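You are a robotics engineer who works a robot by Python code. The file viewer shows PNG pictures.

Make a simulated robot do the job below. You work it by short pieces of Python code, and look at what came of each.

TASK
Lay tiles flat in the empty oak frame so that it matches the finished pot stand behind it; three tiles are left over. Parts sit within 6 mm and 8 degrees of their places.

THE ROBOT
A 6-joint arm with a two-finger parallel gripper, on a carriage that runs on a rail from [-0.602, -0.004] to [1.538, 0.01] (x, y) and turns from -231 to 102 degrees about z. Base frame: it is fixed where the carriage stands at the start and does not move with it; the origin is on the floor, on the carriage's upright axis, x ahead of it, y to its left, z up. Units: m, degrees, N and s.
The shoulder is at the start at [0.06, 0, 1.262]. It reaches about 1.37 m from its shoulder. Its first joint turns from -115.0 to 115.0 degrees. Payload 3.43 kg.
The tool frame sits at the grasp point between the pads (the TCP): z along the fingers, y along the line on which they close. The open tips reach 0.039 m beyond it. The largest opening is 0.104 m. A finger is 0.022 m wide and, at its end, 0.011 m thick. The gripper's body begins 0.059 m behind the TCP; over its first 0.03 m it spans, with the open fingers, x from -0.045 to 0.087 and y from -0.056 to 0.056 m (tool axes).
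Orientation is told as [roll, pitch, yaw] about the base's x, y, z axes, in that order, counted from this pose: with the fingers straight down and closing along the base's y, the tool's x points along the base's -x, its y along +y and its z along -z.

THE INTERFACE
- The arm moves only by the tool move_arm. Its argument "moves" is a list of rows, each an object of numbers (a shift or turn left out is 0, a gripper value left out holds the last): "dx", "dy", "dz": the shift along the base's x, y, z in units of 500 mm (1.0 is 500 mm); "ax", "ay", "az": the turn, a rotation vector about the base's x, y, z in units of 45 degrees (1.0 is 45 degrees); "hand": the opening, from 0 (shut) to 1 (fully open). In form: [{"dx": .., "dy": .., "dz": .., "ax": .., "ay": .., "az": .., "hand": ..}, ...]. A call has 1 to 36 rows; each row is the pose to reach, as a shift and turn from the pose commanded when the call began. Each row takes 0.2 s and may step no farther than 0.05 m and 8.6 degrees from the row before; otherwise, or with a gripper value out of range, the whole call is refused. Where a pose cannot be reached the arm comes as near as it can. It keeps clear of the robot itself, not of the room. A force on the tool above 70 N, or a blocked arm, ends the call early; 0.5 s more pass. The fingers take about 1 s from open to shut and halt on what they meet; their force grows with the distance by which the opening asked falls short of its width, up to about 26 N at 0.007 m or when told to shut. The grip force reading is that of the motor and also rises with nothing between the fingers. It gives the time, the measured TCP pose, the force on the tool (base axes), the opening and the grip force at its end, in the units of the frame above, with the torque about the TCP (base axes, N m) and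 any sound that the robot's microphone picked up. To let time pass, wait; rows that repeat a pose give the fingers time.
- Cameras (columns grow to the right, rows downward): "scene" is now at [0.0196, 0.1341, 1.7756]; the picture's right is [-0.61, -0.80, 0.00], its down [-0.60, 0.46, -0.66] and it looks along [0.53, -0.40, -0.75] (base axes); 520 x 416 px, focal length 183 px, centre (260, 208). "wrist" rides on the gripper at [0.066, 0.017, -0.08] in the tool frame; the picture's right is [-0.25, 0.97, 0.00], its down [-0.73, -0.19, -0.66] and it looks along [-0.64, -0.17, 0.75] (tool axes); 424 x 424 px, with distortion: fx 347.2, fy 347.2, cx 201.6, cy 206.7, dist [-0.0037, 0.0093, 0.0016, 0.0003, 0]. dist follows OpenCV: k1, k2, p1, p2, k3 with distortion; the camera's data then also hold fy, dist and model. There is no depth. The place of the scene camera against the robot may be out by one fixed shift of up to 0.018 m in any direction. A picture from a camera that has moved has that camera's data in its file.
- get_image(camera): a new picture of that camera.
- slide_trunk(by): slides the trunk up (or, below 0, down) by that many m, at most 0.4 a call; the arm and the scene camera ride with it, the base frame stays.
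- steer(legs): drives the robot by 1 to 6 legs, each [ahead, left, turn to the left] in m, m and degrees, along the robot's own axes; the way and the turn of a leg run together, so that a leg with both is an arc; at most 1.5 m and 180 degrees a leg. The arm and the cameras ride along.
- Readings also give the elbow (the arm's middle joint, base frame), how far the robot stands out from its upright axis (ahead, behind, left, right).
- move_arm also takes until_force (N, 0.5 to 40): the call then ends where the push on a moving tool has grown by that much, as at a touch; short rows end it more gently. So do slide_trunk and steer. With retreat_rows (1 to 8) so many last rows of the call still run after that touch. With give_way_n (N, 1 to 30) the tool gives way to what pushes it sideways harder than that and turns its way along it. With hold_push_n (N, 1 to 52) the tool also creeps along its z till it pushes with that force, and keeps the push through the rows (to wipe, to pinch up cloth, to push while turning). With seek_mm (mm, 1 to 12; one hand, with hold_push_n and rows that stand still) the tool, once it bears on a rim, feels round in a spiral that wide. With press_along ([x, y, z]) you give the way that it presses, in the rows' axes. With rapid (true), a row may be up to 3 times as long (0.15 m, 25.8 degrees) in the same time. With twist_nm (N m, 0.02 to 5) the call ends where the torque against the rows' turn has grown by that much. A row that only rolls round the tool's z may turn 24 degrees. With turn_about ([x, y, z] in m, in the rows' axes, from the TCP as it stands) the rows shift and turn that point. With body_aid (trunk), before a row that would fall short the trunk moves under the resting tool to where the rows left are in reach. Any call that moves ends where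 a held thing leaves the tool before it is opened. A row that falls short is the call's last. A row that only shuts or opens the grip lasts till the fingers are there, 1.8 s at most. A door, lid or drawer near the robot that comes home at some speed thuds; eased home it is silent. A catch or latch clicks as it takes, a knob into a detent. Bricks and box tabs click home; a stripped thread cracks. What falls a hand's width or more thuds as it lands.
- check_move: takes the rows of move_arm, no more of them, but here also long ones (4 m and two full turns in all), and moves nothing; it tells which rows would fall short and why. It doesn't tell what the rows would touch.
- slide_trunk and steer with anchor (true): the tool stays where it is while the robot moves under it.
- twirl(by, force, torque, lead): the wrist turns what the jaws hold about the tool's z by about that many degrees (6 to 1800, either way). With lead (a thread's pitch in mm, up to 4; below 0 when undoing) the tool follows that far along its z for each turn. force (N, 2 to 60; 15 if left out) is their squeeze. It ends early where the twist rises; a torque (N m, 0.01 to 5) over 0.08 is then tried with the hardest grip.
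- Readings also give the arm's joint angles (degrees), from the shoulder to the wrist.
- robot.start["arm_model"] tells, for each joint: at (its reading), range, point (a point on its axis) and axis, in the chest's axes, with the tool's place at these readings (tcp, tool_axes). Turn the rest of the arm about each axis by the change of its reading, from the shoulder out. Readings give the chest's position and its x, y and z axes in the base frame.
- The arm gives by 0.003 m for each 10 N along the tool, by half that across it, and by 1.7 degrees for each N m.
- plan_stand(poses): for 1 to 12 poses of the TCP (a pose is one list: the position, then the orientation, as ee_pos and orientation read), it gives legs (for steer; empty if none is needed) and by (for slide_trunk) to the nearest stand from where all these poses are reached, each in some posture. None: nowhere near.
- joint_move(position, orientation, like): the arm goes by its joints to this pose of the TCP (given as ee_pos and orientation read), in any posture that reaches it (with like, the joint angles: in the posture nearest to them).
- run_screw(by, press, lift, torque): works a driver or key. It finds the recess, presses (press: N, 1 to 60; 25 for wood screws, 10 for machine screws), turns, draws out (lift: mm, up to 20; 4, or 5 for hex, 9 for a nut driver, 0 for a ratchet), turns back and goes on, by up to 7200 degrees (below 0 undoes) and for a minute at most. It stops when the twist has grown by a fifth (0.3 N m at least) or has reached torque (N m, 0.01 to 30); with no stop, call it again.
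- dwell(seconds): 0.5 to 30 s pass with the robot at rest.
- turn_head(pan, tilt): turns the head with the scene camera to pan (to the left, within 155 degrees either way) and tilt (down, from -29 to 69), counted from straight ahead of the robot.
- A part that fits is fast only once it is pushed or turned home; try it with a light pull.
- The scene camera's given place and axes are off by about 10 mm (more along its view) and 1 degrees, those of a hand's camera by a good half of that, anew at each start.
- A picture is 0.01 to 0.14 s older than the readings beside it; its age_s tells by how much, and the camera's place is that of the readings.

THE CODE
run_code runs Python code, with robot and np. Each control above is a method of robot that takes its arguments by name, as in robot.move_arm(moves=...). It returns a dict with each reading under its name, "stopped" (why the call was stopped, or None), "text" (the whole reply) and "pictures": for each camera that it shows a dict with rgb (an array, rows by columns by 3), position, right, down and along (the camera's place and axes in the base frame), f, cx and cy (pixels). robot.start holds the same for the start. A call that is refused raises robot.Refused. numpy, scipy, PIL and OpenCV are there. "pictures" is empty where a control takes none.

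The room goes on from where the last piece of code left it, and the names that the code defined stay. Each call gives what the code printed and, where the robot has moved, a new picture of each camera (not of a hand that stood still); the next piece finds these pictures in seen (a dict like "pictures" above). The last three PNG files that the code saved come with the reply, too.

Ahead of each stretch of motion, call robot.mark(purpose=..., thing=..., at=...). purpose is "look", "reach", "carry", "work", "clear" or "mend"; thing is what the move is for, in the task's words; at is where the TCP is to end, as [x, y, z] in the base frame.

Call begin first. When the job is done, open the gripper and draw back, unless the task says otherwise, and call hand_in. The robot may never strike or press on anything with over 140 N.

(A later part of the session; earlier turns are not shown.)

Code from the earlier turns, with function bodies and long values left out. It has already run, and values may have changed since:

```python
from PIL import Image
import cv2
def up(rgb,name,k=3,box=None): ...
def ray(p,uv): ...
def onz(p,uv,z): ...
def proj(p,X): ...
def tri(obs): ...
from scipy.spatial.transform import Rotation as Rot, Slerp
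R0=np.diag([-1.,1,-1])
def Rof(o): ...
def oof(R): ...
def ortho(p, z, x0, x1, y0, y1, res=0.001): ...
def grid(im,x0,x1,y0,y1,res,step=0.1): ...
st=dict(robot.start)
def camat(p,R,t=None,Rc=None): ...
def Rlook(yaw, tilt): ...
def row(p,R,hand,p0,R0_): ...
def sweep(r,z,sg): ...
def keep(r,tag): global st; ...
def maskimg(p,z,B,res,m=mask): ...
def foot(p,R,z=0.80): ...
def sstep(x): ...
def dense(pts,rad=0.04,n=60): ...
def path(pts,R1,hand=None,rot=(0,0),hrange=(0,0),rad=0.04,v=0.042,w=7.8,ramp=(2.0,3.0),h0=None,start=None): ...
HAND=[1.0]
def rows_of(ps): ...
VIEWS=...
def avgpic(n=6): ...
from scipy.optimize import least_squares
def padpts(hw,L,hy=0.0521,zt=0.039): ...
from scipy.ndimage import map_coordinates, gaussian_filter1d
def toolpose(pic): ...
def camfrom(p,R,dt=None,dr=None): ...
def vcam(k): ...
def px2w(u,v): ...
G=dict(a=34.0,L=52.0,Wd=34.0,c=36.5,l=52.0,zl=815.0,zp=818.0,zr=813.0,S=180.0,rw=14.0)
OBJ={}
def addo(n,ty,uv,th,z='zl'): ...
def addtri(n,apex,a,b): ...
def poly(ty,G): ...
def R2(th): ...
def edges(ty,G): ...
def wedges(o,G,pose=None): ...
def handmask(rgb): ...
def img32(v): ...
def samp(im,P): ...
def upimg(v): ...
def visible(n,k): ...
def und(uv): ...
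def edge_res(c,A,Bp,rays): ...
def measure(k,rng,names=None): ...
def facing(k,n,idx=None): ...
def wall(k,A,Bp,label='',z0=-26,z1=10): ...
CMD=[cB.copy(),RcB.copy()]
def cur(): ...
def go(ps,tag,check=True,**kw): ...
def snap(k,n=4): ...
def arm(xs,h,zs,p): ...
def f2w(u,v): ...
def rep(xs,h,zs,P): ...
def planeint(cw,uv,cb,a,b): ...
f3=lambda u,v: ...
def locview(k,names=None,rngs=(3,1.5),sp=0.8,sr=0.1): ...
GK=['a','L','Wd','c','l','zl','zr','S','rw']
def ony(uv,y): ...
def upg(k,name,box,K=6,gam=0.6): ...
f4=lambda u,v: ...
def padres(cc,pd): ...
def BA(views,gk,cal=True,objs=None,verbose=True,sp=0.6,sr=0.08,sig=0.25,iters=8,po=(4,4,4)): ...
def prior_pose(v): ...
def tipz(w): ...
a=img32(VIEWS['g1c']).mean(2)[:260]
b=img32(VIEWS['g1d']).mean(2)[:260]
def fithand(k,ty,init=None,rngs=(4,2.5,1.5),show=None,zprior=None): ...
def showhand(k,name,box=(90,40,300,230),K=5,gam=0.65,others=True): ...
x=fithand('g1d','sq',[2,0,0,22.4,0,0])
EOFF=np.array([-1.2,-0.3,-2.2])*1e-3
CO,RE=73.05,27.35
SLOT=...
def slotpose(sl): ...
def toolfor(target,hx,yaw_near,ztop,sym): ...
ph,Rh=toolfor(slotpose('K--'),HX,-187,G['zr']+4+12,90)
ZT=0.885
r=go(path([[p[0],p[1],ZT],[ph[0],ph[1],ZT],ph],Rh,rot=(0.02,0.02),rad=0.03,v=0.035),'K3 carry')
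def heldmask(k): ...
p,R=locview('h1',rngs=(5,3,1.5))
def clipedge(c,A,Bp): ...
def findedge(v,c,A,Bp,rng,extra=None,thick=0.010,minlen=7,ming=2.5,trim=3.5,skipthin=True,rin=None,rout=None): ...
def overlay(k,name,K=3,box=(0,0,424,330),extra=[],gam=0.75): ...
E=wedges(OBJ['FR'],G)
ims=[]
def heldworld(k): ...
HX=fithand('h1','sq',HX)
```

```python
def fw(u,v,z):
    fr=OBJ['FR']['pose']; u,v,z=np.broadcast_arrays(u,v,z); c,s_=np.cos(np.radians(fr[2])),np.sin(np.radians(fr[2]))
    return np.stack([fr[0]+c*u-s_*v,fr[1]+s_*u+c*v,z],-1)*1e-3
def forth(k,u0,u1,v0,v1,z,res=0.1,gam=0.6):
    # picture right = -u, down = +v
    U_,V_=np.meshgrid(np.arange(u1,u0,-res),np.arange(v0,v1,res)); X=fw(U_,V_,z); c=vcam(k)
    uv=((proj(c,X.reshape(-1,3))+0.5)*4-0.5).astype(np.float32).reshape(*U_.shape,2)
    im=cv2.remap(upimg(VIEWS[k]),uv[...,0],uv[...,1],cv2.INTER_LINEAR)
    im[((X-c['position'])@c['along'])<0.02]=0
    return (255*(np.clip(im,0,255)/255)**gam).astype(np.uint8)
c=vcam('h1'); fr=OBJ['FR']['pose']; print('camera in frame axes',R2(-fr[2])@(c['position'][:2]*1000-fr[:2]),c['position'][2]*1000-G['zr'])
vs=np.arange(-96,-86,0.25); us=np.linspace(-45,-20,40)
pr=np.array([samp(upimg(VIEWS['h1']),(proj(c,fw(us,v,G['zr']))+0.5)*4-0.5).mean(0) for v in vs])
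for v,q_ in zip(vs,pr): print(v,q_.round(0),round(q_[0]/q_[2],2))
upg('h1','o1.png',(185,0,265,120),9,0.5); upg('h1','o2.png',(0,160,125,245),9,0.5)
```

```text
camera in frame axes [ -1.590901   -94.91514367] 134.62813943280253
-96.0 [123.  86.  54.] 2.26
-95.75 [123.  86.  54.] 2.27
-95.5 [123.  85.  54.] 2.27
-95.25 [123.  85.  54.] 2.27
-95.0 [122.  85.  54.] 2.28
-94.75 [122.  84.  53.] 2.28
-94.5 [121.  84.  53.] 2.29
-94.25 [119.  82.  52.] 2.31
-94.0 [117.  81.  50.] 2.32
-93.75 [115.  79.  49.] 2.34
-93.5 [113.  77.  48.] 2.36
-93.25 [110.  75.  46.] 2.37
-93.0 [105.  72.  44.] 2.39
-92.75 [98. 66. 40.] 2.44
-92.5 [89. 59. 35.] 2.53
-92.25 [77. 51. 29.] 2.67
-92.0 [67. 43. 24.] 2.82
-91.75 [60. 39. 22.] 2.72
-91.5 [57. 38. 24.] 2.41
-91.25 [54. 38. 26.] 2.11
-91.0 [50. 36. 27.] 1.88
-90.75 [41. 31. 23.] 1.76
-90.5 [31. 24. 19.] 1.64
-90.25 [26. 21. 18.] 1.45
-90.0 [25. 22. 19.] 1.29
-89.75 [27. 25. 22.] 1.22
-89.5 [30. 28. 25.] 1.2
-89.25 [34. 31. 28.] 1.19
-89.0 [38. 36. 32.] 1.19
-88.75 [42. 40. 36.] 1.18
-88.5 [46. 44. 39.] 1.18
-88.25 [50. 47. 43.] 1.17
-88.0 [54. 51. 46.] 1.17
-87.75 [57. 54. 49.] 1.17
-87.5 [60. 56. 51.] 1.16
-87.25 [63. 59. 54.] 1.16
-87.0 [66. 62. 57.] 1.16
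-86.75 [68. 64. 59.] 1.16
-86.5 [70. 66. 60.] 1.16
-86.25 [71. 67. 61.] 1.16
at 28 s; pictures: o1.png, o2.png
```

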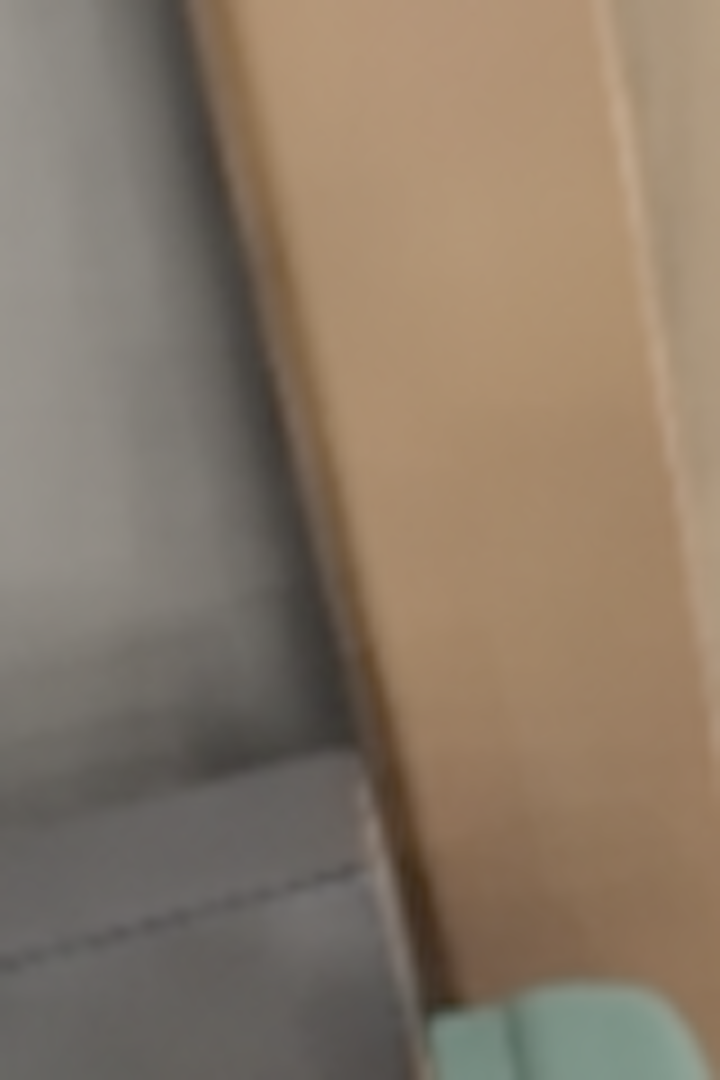

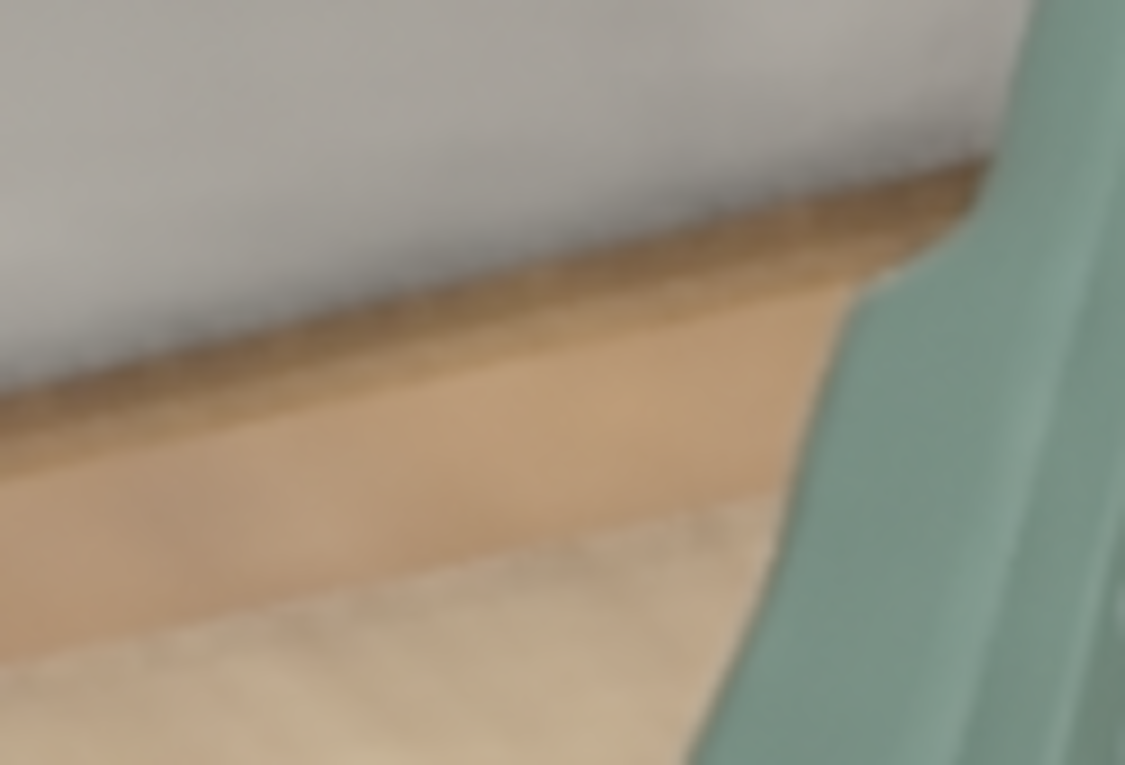

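```python
HALF=90.65; G['zp']=G['zr']+6.0
def tofr(xy,th=None):
    fr=OBJ['FR']['pose']; q=R2(-fr[2])@(np.array(xy[:2])-fr[:2])
    return q if th is None else np.r_[q,(th-fr[2]+45)%90-45]
def setslots(CO,CV,RE):
    SLOT.update({'K--':(-CO,-CO,0),'K-+':(-CO,CO,0),'K+-':(CO,-CO,0),'K++':(CO,CO,0),
 'topR':(-RE,-CV,0),'topY':(RE,-CV,0),'botR':(RE,CV,0),'botY':(-RE,CV,0),
 'leftR':(CV,-RE,90),'leftY':(CV,RE,90),'rightY':(-CV,-RE,90),'rightR':(-CV,RE,90)})
setslots(72.8,72.8,27.3)
def correction(k,sl,ztop,sym=90):
    c,th,_=heldworld(k); t=slotpose(sl); dth=(t[2]-th+sym/2)%sym-sym/2
    d=np.r_[t[:2],ztop]-c; print('held in frame',tofr(c,th).round(2),'top %.2f'%c[2],'slot',SLOT[sl],'-> shift',d.round(2),'turn %.2f'%dth)
    return d*1e-3,dth
d,dth=correction('h1','K--',G['zp'])
p,R=cur(); Rn=Rot.from_euler('z',dth,degrees=True).as_matrix()@R
ps=[(p+d*[1,1,f],Rn,None) for f in (0.25,0.55,0.78,0.92,1.0)]
r=go(ps,'K3 set',until_force=6)
def look(k,ty,HX,rngs=(5,3,1.5),names=None):
    snap(k); x=fithand(k,ty,HX); heldmask(k); p,R=locview(k,names,rngs=rngs,sp=0.45,sr=0.07)
    c,th,tilt=heldworld(k); print('true-cmd',((p-CMD[0])*1000).round(2),Rot.from_matrix(R@CMD[1].T).as_rotvec(degrees=True).round(2),'| held in frame',tofr(c,th).round(2),'top %.2f'%c[2],'tilt',tilt.round(1))
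    return x
HX=look('h1b','sq',HX); overlay('h1b','o1.png')
```

```text
held in frame [-71.24 -73.1   -0.5 ] top 834.78 slot (-72.8, -72.8, 0) -> shift [ -1.51   0.48 -10.9 ] turn 0.50
K3 set rows 5 t 28.9 p [0.6646, -0.4698, 0.8459] o [0.2, -0.1, 173.1] err mm [0.8 0.  1.5] [-0.2  0.1 -0.3] F [0.3, -0.1, -0.8] T [0.02, 0.0, 0.01] w 0.0349 g 15.5 J [-2.9, 63.4, 0.0, 79.4, -0.2, 37.2, 159.8] stop None
    ["joints allow a turn about the tool's z of: [10.0, -330.0]"]
view h1b cam tool [ 0.6654 -0.471   0.8464] [  0.18  -0.05 173.  ] cam-cmd [ 0.3 -1.5 -0.2] ee-cmd [-0.4 -0.3 -0.7]
in hand [ 2.04  0.08 -0.99 22.46  0.71 -0.07] +- [0.26 0.19 0.46 0.44 0.4  0.49] n 9 edges [1, 2, 3] mad 0.11
h1b 27 mad px 0.21 corr [ 0.43  0.1  -0.17  0.03  0.    0.08]
true-cmd [ 0.38 -0.81 -0.58] [-0.15  0.09 -0.29] | held in frame [-73.7  -72.9    0.88] top 823.52 tilt [-0.6  0.3]
at 29 s; pictures: scene, wrist, o1.png
```

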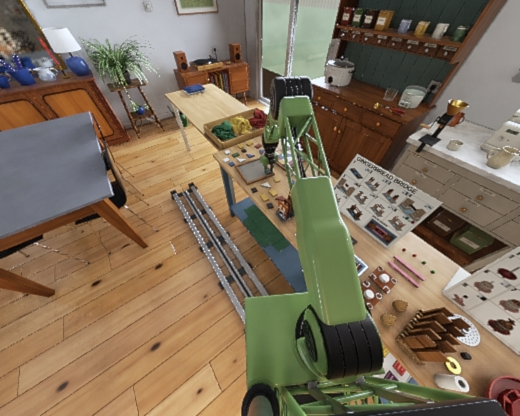

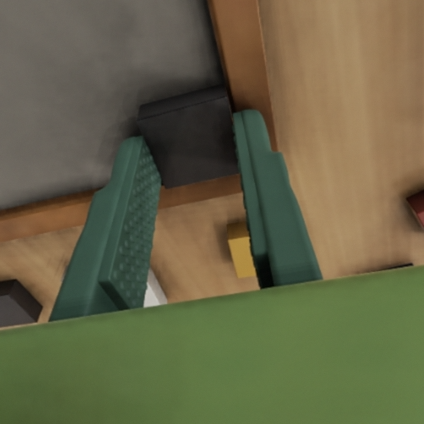

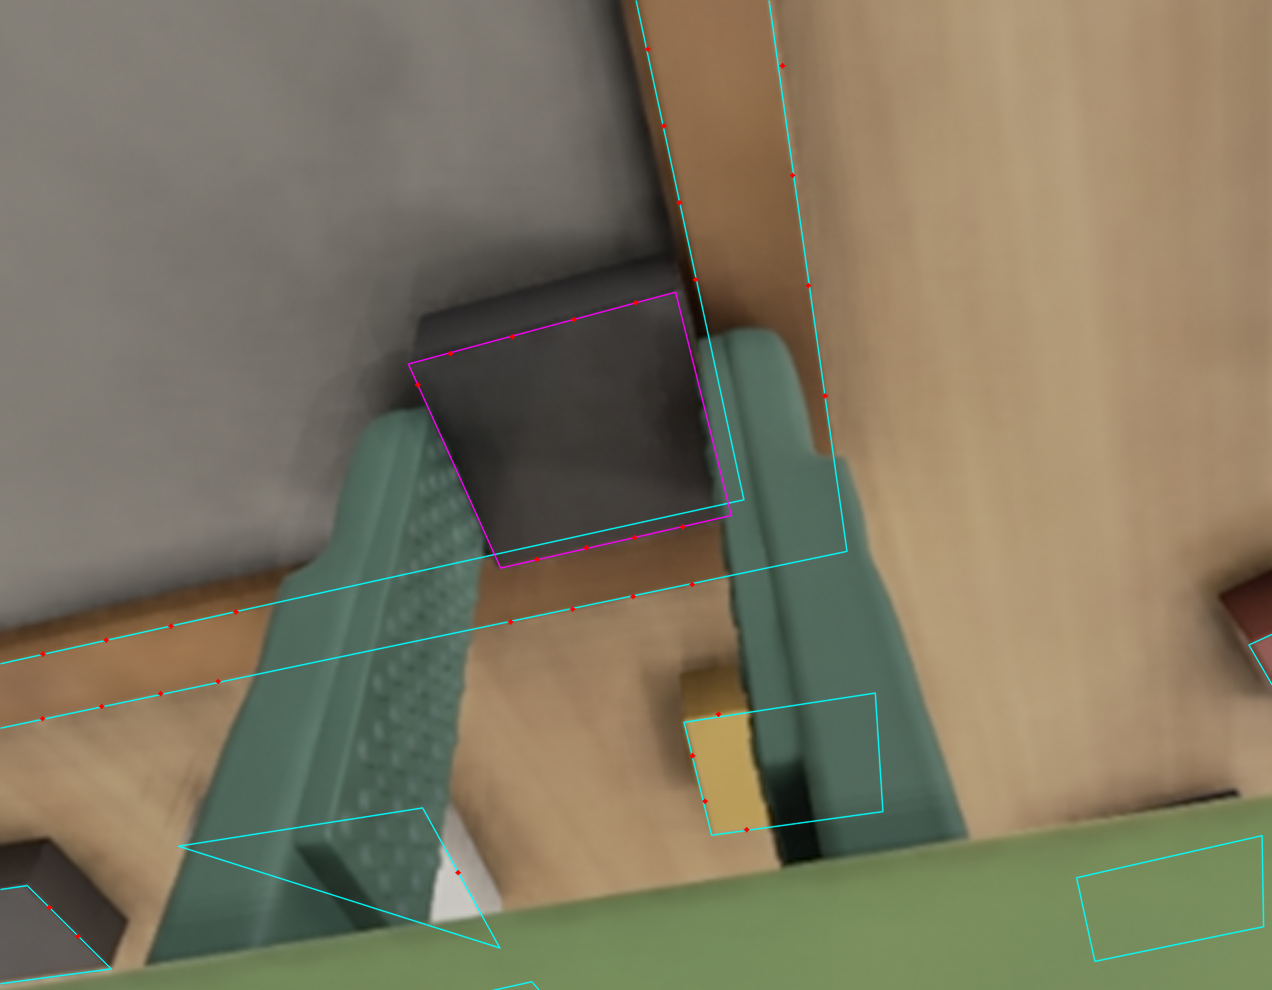

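```python
def laid(n,k):
    """the held tile becomes a laid one"""
    c,th,_=heldworld(k); ty=OBJ[n]['ty']
    if OBJ[n]['views'] is None: OBJ[n]['views']=set(VIEWS)
    OBJ['L'+n]=dict(ty=ty,pose=np.r_[c[:2],th],z='zp',views=AFTER(len(VIEWS)))
class AFTER:
    def __init__(s,i): s.i=i
    def __contains__(s,k): return list(VIEWS).index(k)>=s.i
def release(n,k,wrel,lift=0.022,thing='tile',wnext=None):
    p,R=cur(); robot.mark(purpose='clear',thing=thing,at=(p+[0,0,lift]).tolist())
    h=wrel/0.104; h2=h if wnext is None else wnext/0.104
    laid(n,k)
    return go([(p,R,h),(p+[0,0,0.15*lift],R,h),(p+[0,0,0.55*lift],R,h2),(p+[0,0,0.9*lift],R,h2),(p+[0,0,lift],R,h2)],n+' release')
def after(k,n,gk=[]):
    snap(k); 
    for rng in (4,2.5,1.5):
        measure(k,rng); BA([k],gk,cal=False,objs=['L'+n],verbose=rng==1.5,sp=0.45,sr=0.07)
    o=OBJ['L'+n]; print('laid',n,tofr(o['pose'],o['pose'][2]).round(2),'+-',o['sd'].round(2),'true-cmd',((VIEWS[k]['pose'][0]-CMD[0])*1000).round(2))
release('K3','h1b',0.040,thing='black square tile',wnext=0.046)
after('a1','K3'); overlay('a1','o1.png'); print(OBJ['R2']['pose'],OBJ['R2']['sd'])
```

```text
K3 release rows 5 t 30.6 p [0.6655, -0.4694, 0.8668] o [0.2, -0.1, 173.1] err mm [1.7 0.4 0.4] [-0.2  0.1 -0.3] F [0.6, -0.4, -1.4] T [-0.01, 0.02, 0.02] w 0.046 g 0.2 J [-2.9, 62.1, 0.0, 79.7, -0.3, 38.2, 159.8] stop None
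    ["joints allow a turn about the tool's z of: [10.0, -330.0]"]
view a1 cam tool [ 0.6652 -0.4694  0.8683] [  0.15  -0.1  173.06] cam-cmd [ 0.1  0.1 -0.3] ee-cmd [ 0.5  0.1 -1.8]
a1 51 mad px 0.14 corr [ 0.47  0.13 -0.07  0.   -0.05  0.08]
laid K3 [-73.43 -72.66   0.11] +- [0.1  0.1  0.36] true-cmd [ 0.77  0.22 -1.1 ]
[ 426.92503053 -575.65443192    0.03867604] [0.39649686 0.29471366 0.24770874]
at 31 s; pictures: scene, wrist, o1.png
```

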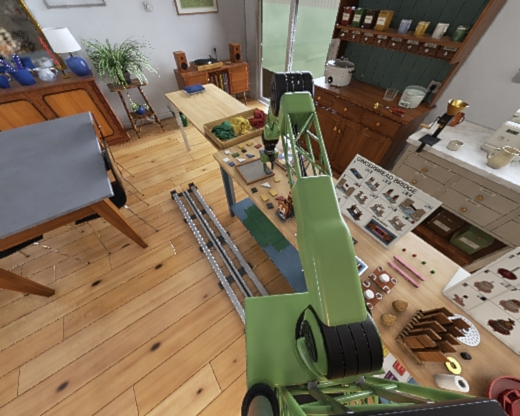

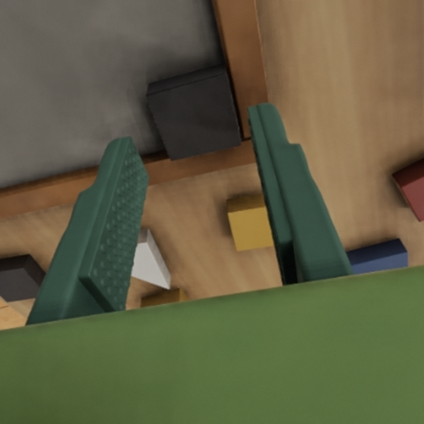

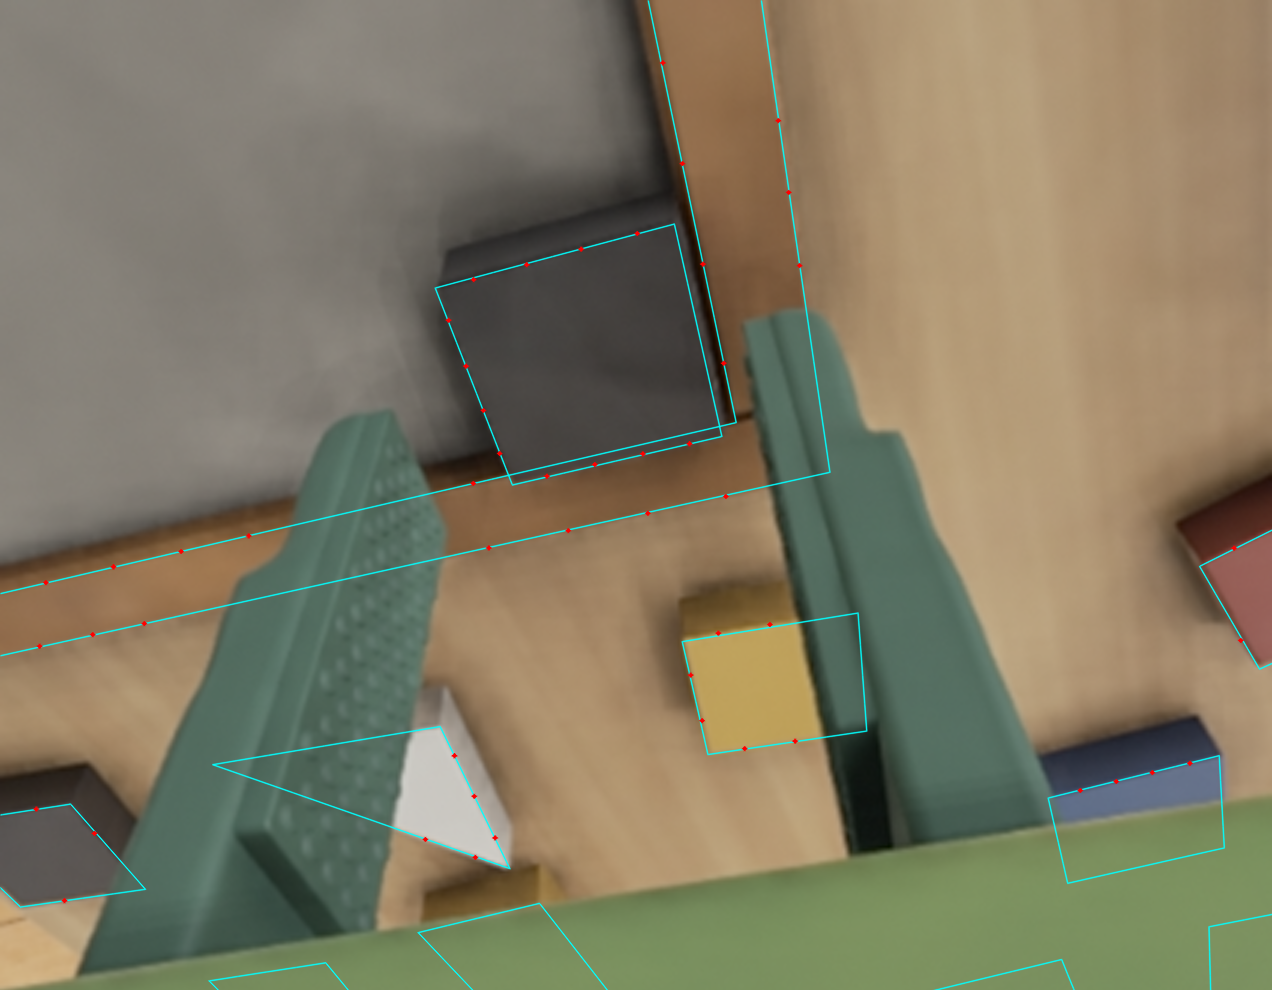

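```python
WID={'sq':0.035,'rect':0.035,'cs':0.0372,'tri':0.037}
ZT=0.878
def sync(k,f=1.0):
    global EOFF
    EOFF=(1-f)*EOFF+f*(VIEWS[k]['pose'][0]-CMD[0])
def reach(n,yaw,thing,w=None,xoff=0.0,depth=4.3,clear=0.011,hx2=0,zt=None,turn=0.0,via=None):
    o=OBJ[n]['pose']; w=w or WID[OBJ[n]['ty']]; R=Rof([0,0,yaw])
    c=np.array([xoff,0,0.]) 
    if OBJ[n]['ty']=='tri':   # grip between apex and hypotenuse: their middle lies off the centroid
        o=np.r_[o[:2]+R2(o[2])@[G['l']/np.sqrt(2)/6,0],o[2]]
    pg=np.r_[o[:2]*1e-3,(G['zl']-depth)*1e-3+tipz(w)]-R@c*1e-3
    robot.mark(purpose='reach',thing=thing,at=pg.round(4).tolist())
    p,_=cur(); zt=zt or ZT
    pts=[p+np.r_[(pg-p)[:2]*0.25,max(zt,p[2])-p[2]]]+(via or [])+[[pg[0],pg[1],zt],pg]
    ps=path(pts,R,rot=(0.0,0.04),rad=0.035,v=0.04,ramp=(2,4.5))
    h=(w+clear)/0.104
    ps=[(a,b,h if abs(h-HAND[0])*0.104>0.0032 else None) for a,b,_ in ps]
    r=go(ps,n+' reach'); k='r'+n; snap(k)
    for rng in (5,2.5,1.5):
        measure(k,rng); BA([k],[],cal=False,objs=[m for m in OBJ if OBJ[m]['z']=='zl' and (m==n or OBJ[m].get('sd',np.ones(3)*9).max()>0.6)],verbose=rng==1.5,sp=0.45,sr=0.07,po=(1.5,1.5,2))
    p,R=VIEWS[k]['pose']; o=OBJ[n]['pose']; t=R.T@(np.r_[o[:2],G['zl']]-p*1000)
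    print('tile in tool',t.round(2),'angle %.1f'%((oof(R)[2]-o[2]+45)%90-45),'depth at contact %.2f'%(tipz(w)*1000-t[2]),'true-cmd',((p-CMD[0])*1000).round(2),Rot.from_matrix(R@CMD[1].T).as_rotvec(degrees=True).round(2))
    overlay(k,'o1.png',K=2); return k
EOFF=np.array([-0.3,-0.3,-1.6])*1e-3
reach('R2',-180,'red oblong tile',xoff=-1.5)
```

```text
R2 reach rows 11 t 33.1 p [0.4298, -0.5741, 0.8354] o [0.0, 0.4, 179.7] err mm [1.4 1.6 0.1] [-0.  -0.4 -0.3] F [-0.4, 0.1, -1.1] T [0.0, 0.0, 0.02] w 0.046 g 0.1 J [11.5, 57.6, 0.0, 101.3, 0.7, 20.9, 137.9] stop None
    ["joints allow a turn about the tool's z of: [30.0, -310.0]"]
view rR2 cam tool [ 0.4297 -0.575   0.8353] [ -0.05   0.41 179.6 ] cam-cmd [ 1.   0.4 -1.5] ee-cmd [ 1.1  1.3 -1.5]
rR2 29 mad px 0.14 corr [-0.93 -0.3   0.98  0.    0.05  0.01]
tile in tool [-2.48  0.32 22.81] angle -0.2 depth at contact 3.22 true-cmd [ 0.1   0.52 -0.5 ] [ 0.03 -0.36 -0.35]
at 33 s; pictures: scene, wrist, o1.png
```

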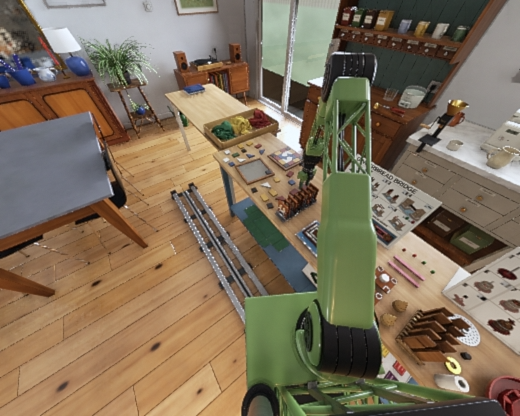

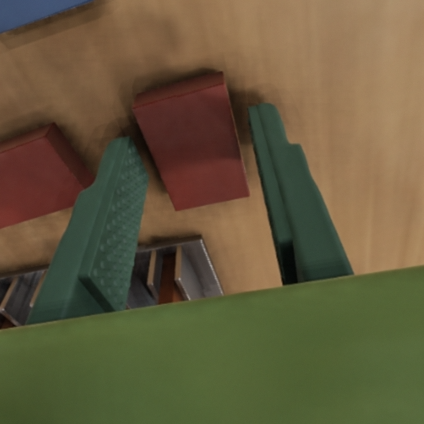

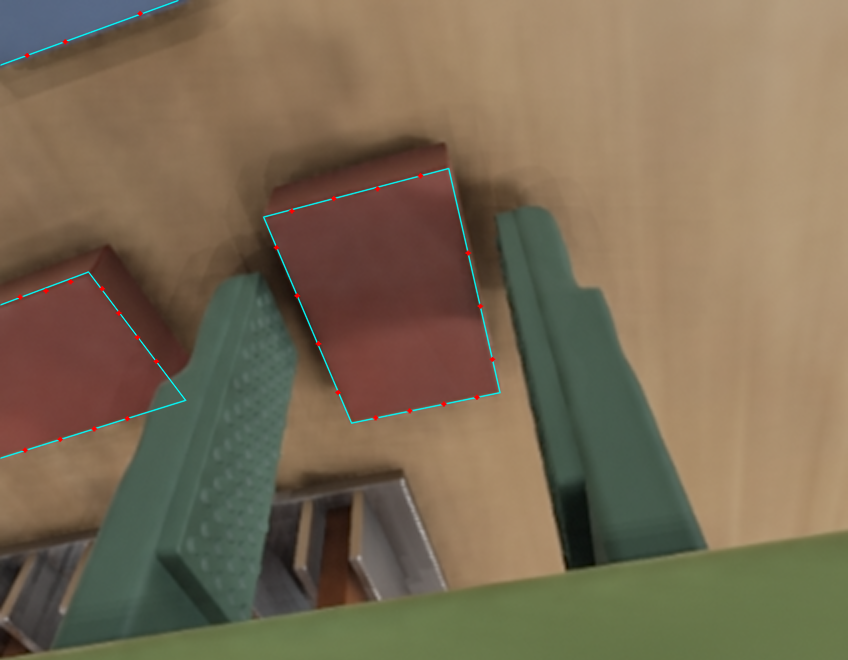

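```python
for n,o in OBJ.items():
    m=n[1:] if n.startswith('L') else n
    o['col']={'K':'K','Y':'Y','R':'R','B':'B','W':'W','G':'R','F':None}[m[0]]
G.update(dK=0.95,dY=0.7,dR=0.85,dB=0.9,dW=0.65,sc=1.0)
def edges(ty,G,col=None):
    if ty=='frame':
        h=G['S']/2;k=h+G['rw']; O=np.array([[1,1],[-1,1],[-1,-1],[1,-1.]]); I=O[::-1]
        return [(O[i]*k,O[(i+1)%4]*k) for i in range(4)]+[(I[i]*h,I[(i+1)%4]*h) for i in range(4)]
    d=G['d'+col] if col else 0.5; u=18.0*G['sc']
    P=poly(ty,dict(a=2*u-2*d,L=3*u-2*d,Wd=2*u-2*d,c=3*u/np.sqrt(2)-2*d,l=3*u-(2+np.sqrt(2))*d))
    return [(P[i],P[(i+1)%len(P)]) for i in range(len(P))]
def wedges(o,G,pose=None):
    pose=o['pose'] if pose is None else pose; Rm=R2(pose[2]); z=G[o['z']]+o.get('dz',0)
    return [(np.r_[Rm@a+pose[:2],z]*1e-3,np.r_[Rm@b+pose[:2],z]*1e-3) for a,b in edges(o['ty'],G,o.get('col'))]
GK=['dK','dY','dR','dB','dW','zl','zr','zp','S','rw']
def allBA(gk=GK,re=True,cal=True,views=None,verbose=[]):
    views=views or list(VIEWS)
    if re:
        for k in views: measure(k,1.5)
    BA(views,gk,cal=cal,sp=0.45,sr=0.07,verbose=verbose or [views[-1]],po=(2,2,2))
allBA(GK+['sc'],verbose=True)
for k,v in VIEWS.items():
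    if 'cmd' in v: print(k,((v['pose'][0]-v['cmd'][0])*1000).round(2))
print(tofr(OBJ['LK3']['pose'],OBJ['LK3']['pose'][2]))
```

```text
cal [  6.28   4.51 -15.79  -0.22  -0.47   0.13] +- [0.21 0.11 0.36 0.03 0.04 0.05] pad [10.4  69.61  0.89 18.77] padrms 0.57
dK 0.86(0.07) dY 0.53(0.08) dR 0.71(0.09) dB 0.83(0.08) dW 0.43(0.08) zl 813.50(0.39) zr 817.81(0.45) zp 822.90(0.70) S 184.64(0.25) rw 13.34(0.05) sc 0.99(0.00)
W0 56 mad px 0.12 corr [ 0.16 -0.15 -0.11  0.   -0.   -0.01]
W1 61 mad px 0.12 corr [-0.25  0.03 -0.17  0.01  0.06 -0.02]
A 69 mad px 0.10 corr [ 0.52 -0.48  0.23 -0.04 -0.05  0.01]
B 72 mad px 0.05 corr [ 0.45 -0.19  0.45 -0.04  0.02  0.  ]
B2 74 mad px 0.05 corr [ 0.1  -0.46  0.3  -0.06  0.02  0.03]
g1 53 mad px 0.10 corr [-0.63  0.1  -0.01  0.04 -0.04 -0.04]
g1b 57 mad px 0.08 corr [-0.37  0.29  0.16  0.02  0.03 -0.01]
g1d 36 mad px 0.09 corr [ 0.72  0.82 -0.74  0.08 -0.04  0.02]
h1 33 mad px 0.09 corr [-0.58 -0.23 -0.32  0.01 -0.03 -0.03]
h1b 27 mad px 0.11 corr [ 0.31  0.23 -0.16  0.01  0.01  0.05]
a1 52 mad px 0.10 corr [ 0.24  0.29 -0.23 -0.01 -0.03  0.04]
rR2 30 mad px 0.18 corr [-0.63 -0.35  0.61  0.04  0.02  0.02]
B2 [-0.69  0.78  0.48]
g1 [ 0.22 -0.22 -2.73]
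g1b [-0.97 -0.48 -1.79]
g1d [-1.98 -0.5  -1.71]
h1 [ 0.44 -0.59 -0.85]
h1b [ 0.25 -0.68 -0.56]
a1 [ 0.54  0.37 -1.25]
rR2 [ 0.39  0.46 -0.88]
[-73.83047955 -72.49594437   0.3003646 ]
at 33 s; pictures: none, as the robot has not moved
```

```python
def fithand(k,n,init,rngs=(4,2.5,1.5),sg=(3,0.25,1.5,0.3,0.4,0.3),quiet=False):
    v=VIEWS[k]; c=camfrom(np.zeros(3),np.eye(3)); c['upv']=np.array([0,0,-1.]); ty,col=OBJ[n]['ty'],OBJ[n]['col']
    x=np.array(init,float); x0=x.copy()
    def E(x):
        Rm=Rot.from_euler('zyx',[x[2],x[4],x[5]],degrees=True).as_matrix()
        return [[(Rm@(R0@np.r_[q,0])+[x[0],x[1],x[3]])*1e-3 for q in e] for e in edges(ty,G,col)]
    for rng in rngs:
        ob=[(i,uv,wt) for i,(A,Bp) in enumerate(E(x)) for uv,wt in findedge(v,c,A,Bp,rng,thick=0.012,ming=1.5,skipthin=False,trim=2.5)]
        rays=und([o[1] for o in ob]); wt=np.array([max(o[2],0.3) for o in ob])
        def f(x):
            e=E(x); r=edge_res(c,np.array([e[o[0]][0] for o in ob]),np.array([e[o[0]][1] for o in ob]),rays)*wt/0.35
            return np.r_[np.sign(r)*np.sqrt(4*np.log1p(r*r/4)),(x-x0)/np.array(sg)]
        q=least_squares(f,x); x=q.x
    sd=np.sqrt(np.diag(np.linalg.inv(q.jac.T@q.jac))); rr=q.fun[:len(ob)]*0.35/wt
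    if not quiet: print('in hand',x.round(2),'+-',sd.round(2),'res by edge',{i:round(float(np.mean([r for r,o in zip(rr,ob) if o[0]==i])),2) for i in sorted({o[0] for o in ob})})
    v['hand']=(ty,x,E(x),ob); return x
def grip(n,depth=4.3,w=None,squeeze=0.005,sym=90):
    global HX,H0
    k='r'+n; w=w or WID[OBJ[n]['ty']]; pt,Rt=VIEWS[k]['pose']; o=OBJ[n]['pose']
    g_=o[:2]+(R2(o[2])@[G['l']/np.sqrt(2)/6,0] if OBJ[n]['ty']=='tri' else 0)
    t=Rt.T@(np.r_[g_,G['zl']]-pt*1000)
    dz=tipz(w)*1000-t[2]-depth
    d=Rt@np.array([t[0] if OBJ[n]['ty']=='tri' and abs(t[0])>2 else 0,t[1] if abs(t[1])>0.8 else 0,0])+[0,0,dz if abs(dz)>0.5 else 0]
    p,R=cur(); h=(w-squeeze)/0.104
    ps=([(p+d*1e-3,R,None)] if np.linalg.norm(d)>0 else [])+[(p+d*1e-3,R,h)]*2
    r=go(ps,n+' grip'); OBJ[n]['views']=set(VIEWS)
    k='g'+n; snap(k)
    pt2=pt+d*1e-3; t=Rt.T@(np.r_[o[:2],G['zl']]-pt2*1000); th=oof(Rt)[2]-o[2]; th=np.round(th/90)*90
    y0=(Rt.T@np.r_[o[:2]-g_,0])[1]
    H0=np.array([t[0],y0+0.15,th,t[2],0,0]); print('expected',H0.round(2))
    HX=fithand(k,n,H0,sg=(2,0.3,1.5,0.4,0.4,0.3)); heldmask(k); p,R=locview(k,rngs=(3,1.5),sp=0.45,sr=0.07)
    print('top from pose %.2f'%((p[2]*1000-G['zl'])),'depth %.2f'%(tipz(st['gripper_width'])*1000-HX[3]),'true-cmd',((p-CMD[0])*1000).round(2))
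    overlay(k,'o1.png',K=4,box=(70,30,330,260)); return k
def look(k,n,rngs=(5,3,1.5),names=None):
    global HX
    snap(k); x=fithand(k,n,HX,sg=(1,0.25,1.0,0.2,0.3,0.2)); heldmask(k); p,R=locview(k,names,rngs=rngs,sp=0.45,sr=0.07)
    c,th,tilt=heldworld(k); print('true-cmd',((p-CMD[0])*1000).round(2),Rot.from_matrix(R@CMD[1].T).as_rotvec(degrees=True).round(2),'| held in frame',tofr(c,th).round(2),'top %.2f'%c[2],'tilt',tilt.round(1),'sd',VIEWS[k]['sd'].round(2))
    return x
def laid(n,k):
    c,th,_=heldworld(k)
    OBJ['L'+n]=dict(ty=OBJ[n]['ty'],col=OBJ[n]['col'],pose=np.r_[c[:2],th],z='zp',views=AFTER(len(VIEWS)))
grip('R2',depth=4.5)
```

```text
R2 grip rows 3 t 34.4 p [0.4287, -0.5758, 0.8356] o [0.1, 0.4, 179.7] err mm [ 0.3 -0.1  1.3] [-0.1 -0.4 -0.3] F [0.0, 0.3, 0.2] T [0.01, 0.0, -0.01] w 0.0347 g 15.3 J [11.6, 57.6, 0.0, 101.3, 0.5, 20.7, 138.1] stop None
    ['mean force: [-0.01, -0.31, 0.38]', "joints allow a turn about the tool's z of: [30.0, -310.0]"]
view gR2 cam tool [ 0.4293 -0.5754  0.8348] [  0.05   0.44 179.6 ] cam-cmd [ 0.6 -0.1 -1.1] ee-cmd [-0.  -0.4 -0.3]
expected [ -2.21   0.15 180.    21.51   0.     0.  ]
in hand [ -1.55   0.01 179.8   21.53   0.05   0.07] +- [0.2  0.13 0.25 0.31 0.27 0.28] res by edge {0: -0.2, 1: -0.02, 3: -0.13}
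gR2 14 mad px 0.13 corr [-0.28  0.55  0.19  0.02  0.01  0.  ]
top from pose 21.89 depth 4.42 true-cmd [ 0.01  0.29 -0.52]
at 34 s; pictures: scene, wrist, o1.png
```

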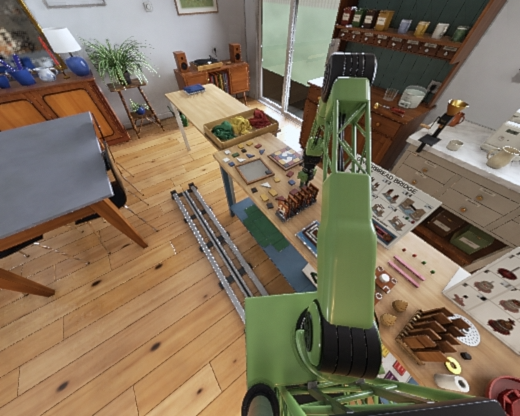

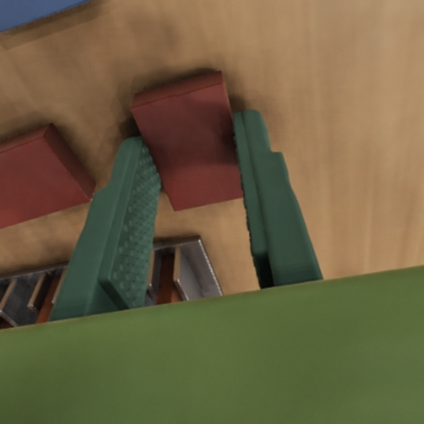

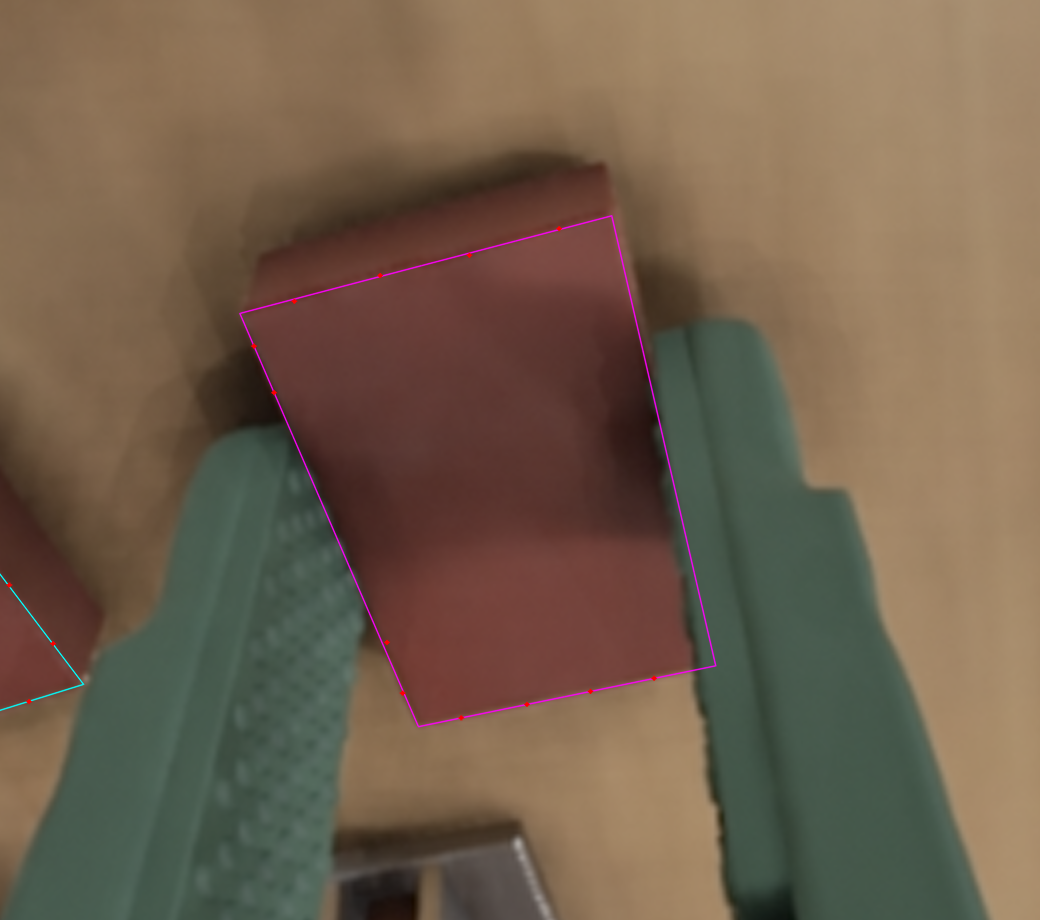

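```python
SYM={'sq':90,'cs':90,'rect':180,'tri':360}
def carry(n,sl,yaw,thing,hov=15.0,zt=None,via=None,bias=(0,0)):
    global HX
    ph,Rh=toolfor(slotpose(sl),HX,yaw,G['zp']+hov,SYM[OBJ[n]['ty']])
    robot.mark(purpose='carry',thing=thing,at=(ph-[0,0,hov*1e-3]).round(4).tolist())
    p,R=cur(); zt=zt or 0.885
    print('yaw',oof(Rh).round(1))
    r=go(path([[p[0],p[1],zt]]+(via or [])+[[ph[0],ph[1],zt],ph],Rh,rot=(0.025,0.02),rad=0.03,v=0.038,ramp=(2,4.5)),n+' carry')
    k='h'+n; HX=look(k,n); overlay(k,'o1.png'); correction(k,sl,G['zp'],SYM[OBJ[n]['ty']]); return k
G['zp']=823.5
EOFF=np.array([0.3,-0.2,-0.8])*1e-3
SLOT['topR']=(-28.0,-72.8,0)
carry('R2','topR',-187,'red oblong tile to the far row of the frame')
```

```text
yaw [  0.    0.  172.9]
R2 carry rows 13 t 37.3 p [0.7148, -0.4756, 0.8589] o [-0.1, 0.2, 172.9] err mm [ 0.7  0.4 -1.1] [ 0.1 -0.2 -0. ] F [-0.6, 0.1, -0.3] T [0.02, 0.01, 0.0] w 0.0347 g 14.9 J [-3.8, 65.6, 0.0, 70.6, 0.3, 43.6, 160.5] stop None
    ["joints allow a turn about the tool's z of: [10.0, -330.0]"]
view hR2 cam tool [ 0.7144 -0.4755  0.8614] [ -0.07   0.23 172.87] cam-cmd [0.6 0.3 0.5] ee-cmd [ 1.   0.2 -1.9]
in hand [ -1.32   0.32 180.74  21.27  -0.41   0.13] +- [0.15 0.08 0.21 0.18 0.23 0.19] res by edge {0: 0.53, 1: 0.22, 2: 0.33, 3: 0.72}
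hR2 28 mad px 0.11 corr [ 0.03 -0.81 -0.29 -0.01 -0.05  0.04]
true-cmd [ 0.82 -0.58 -0.99] [ 0.04 -0.27 -0.02] | held in frame [-27.1  -73.4   -0.96] top 838.56 tilt [ 0.1 -0.2] sd [0.25 0.06 0.24 0.05 0.06 0.05]
held in frame [-27.1  -73.4   -0.96] top 838.56 slot (-28.0, -72.8, 0) -> shift [ -0.82   0.7  -15.06] turn 0.96
at 37 s; pictures: scene, wrist, o1.png
```

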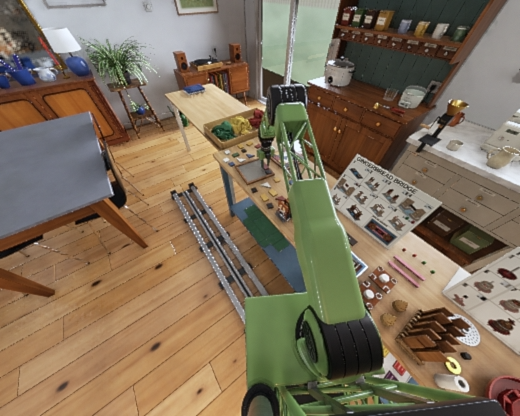

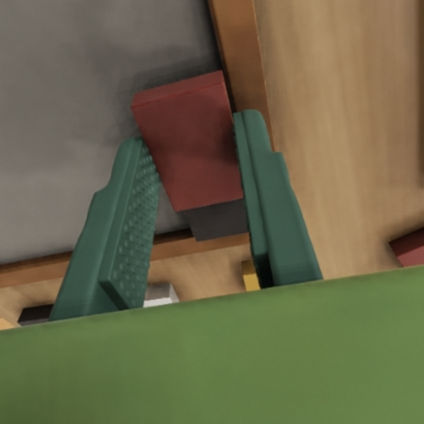

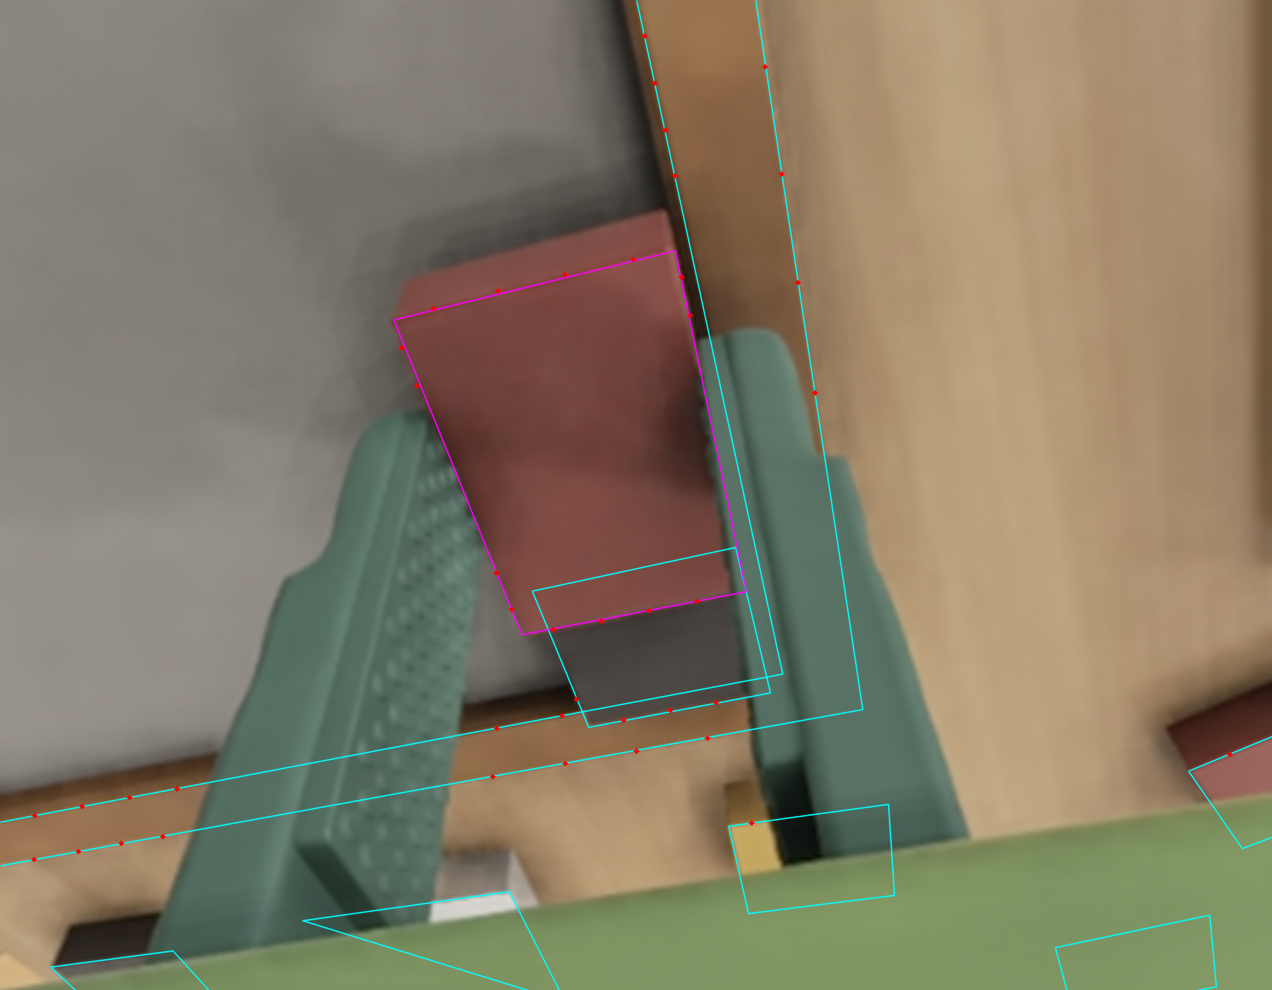

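```python
def handortho(k,z,res=0.1,ext=(34,24),gam=0.6):
    c=camfrom(np.zeros(3),np.eye(3)); Y,X=np.meshgrid(np.arange(-ext[1],ext[1],res),np.arange(ext[0]+6,-ext[0],-res))
    uv=((proj(c,np.stack([X.ravel(),Y.ravel(),np.full(X.size,z)],1)*1e-3)+0.5)*4-0.5).astype(np.float32).reshape(*X.shape,2)
    im=cv2.remap(upimg(VIEWS[k]),uv[...,0],uv[...,1],cv2.INTER_LINEAR); im=(255*(np.clip(im,0,255)/np.percentile(im,99.5)).clip(0,1)**gam).astype(np.uint8)
    for y in np.arange(-20,21,2.5): u=int((y+ext[1])/res); cv2.line(im,(u,0),(u,8 if y%5 else 16),(0,255,255),1)
    for x in np.arange(-30,36,5): v=int((ext[0]+6-x)/res); cv2.line(im,(0,v),(10,v),(0,255,255),1); cv2.putText(im,str(x),(12,v+4),0,0.4,(0,255,255),1)
    return im
ims=[handortho(k,21.5) for k in ('gR2','hR2')]
for im in ims:
    for y in (-17.4,17.4):
        for v in range(0,740,20): im[v:v+4,int((y+24)*10)]=(0,255,255)
    for x in (-1.5-26.3,-1.5+26.3):
        for u in range(0,480,20): im[int((40-x)*10),u:u+4]=(0,255,255)
Image.fromarray(np.hstack(ims)).resize((1440,1110),Image.BICUBIC).save('o1.png')
```

```text
at 37 s; pictures: o1.png
```

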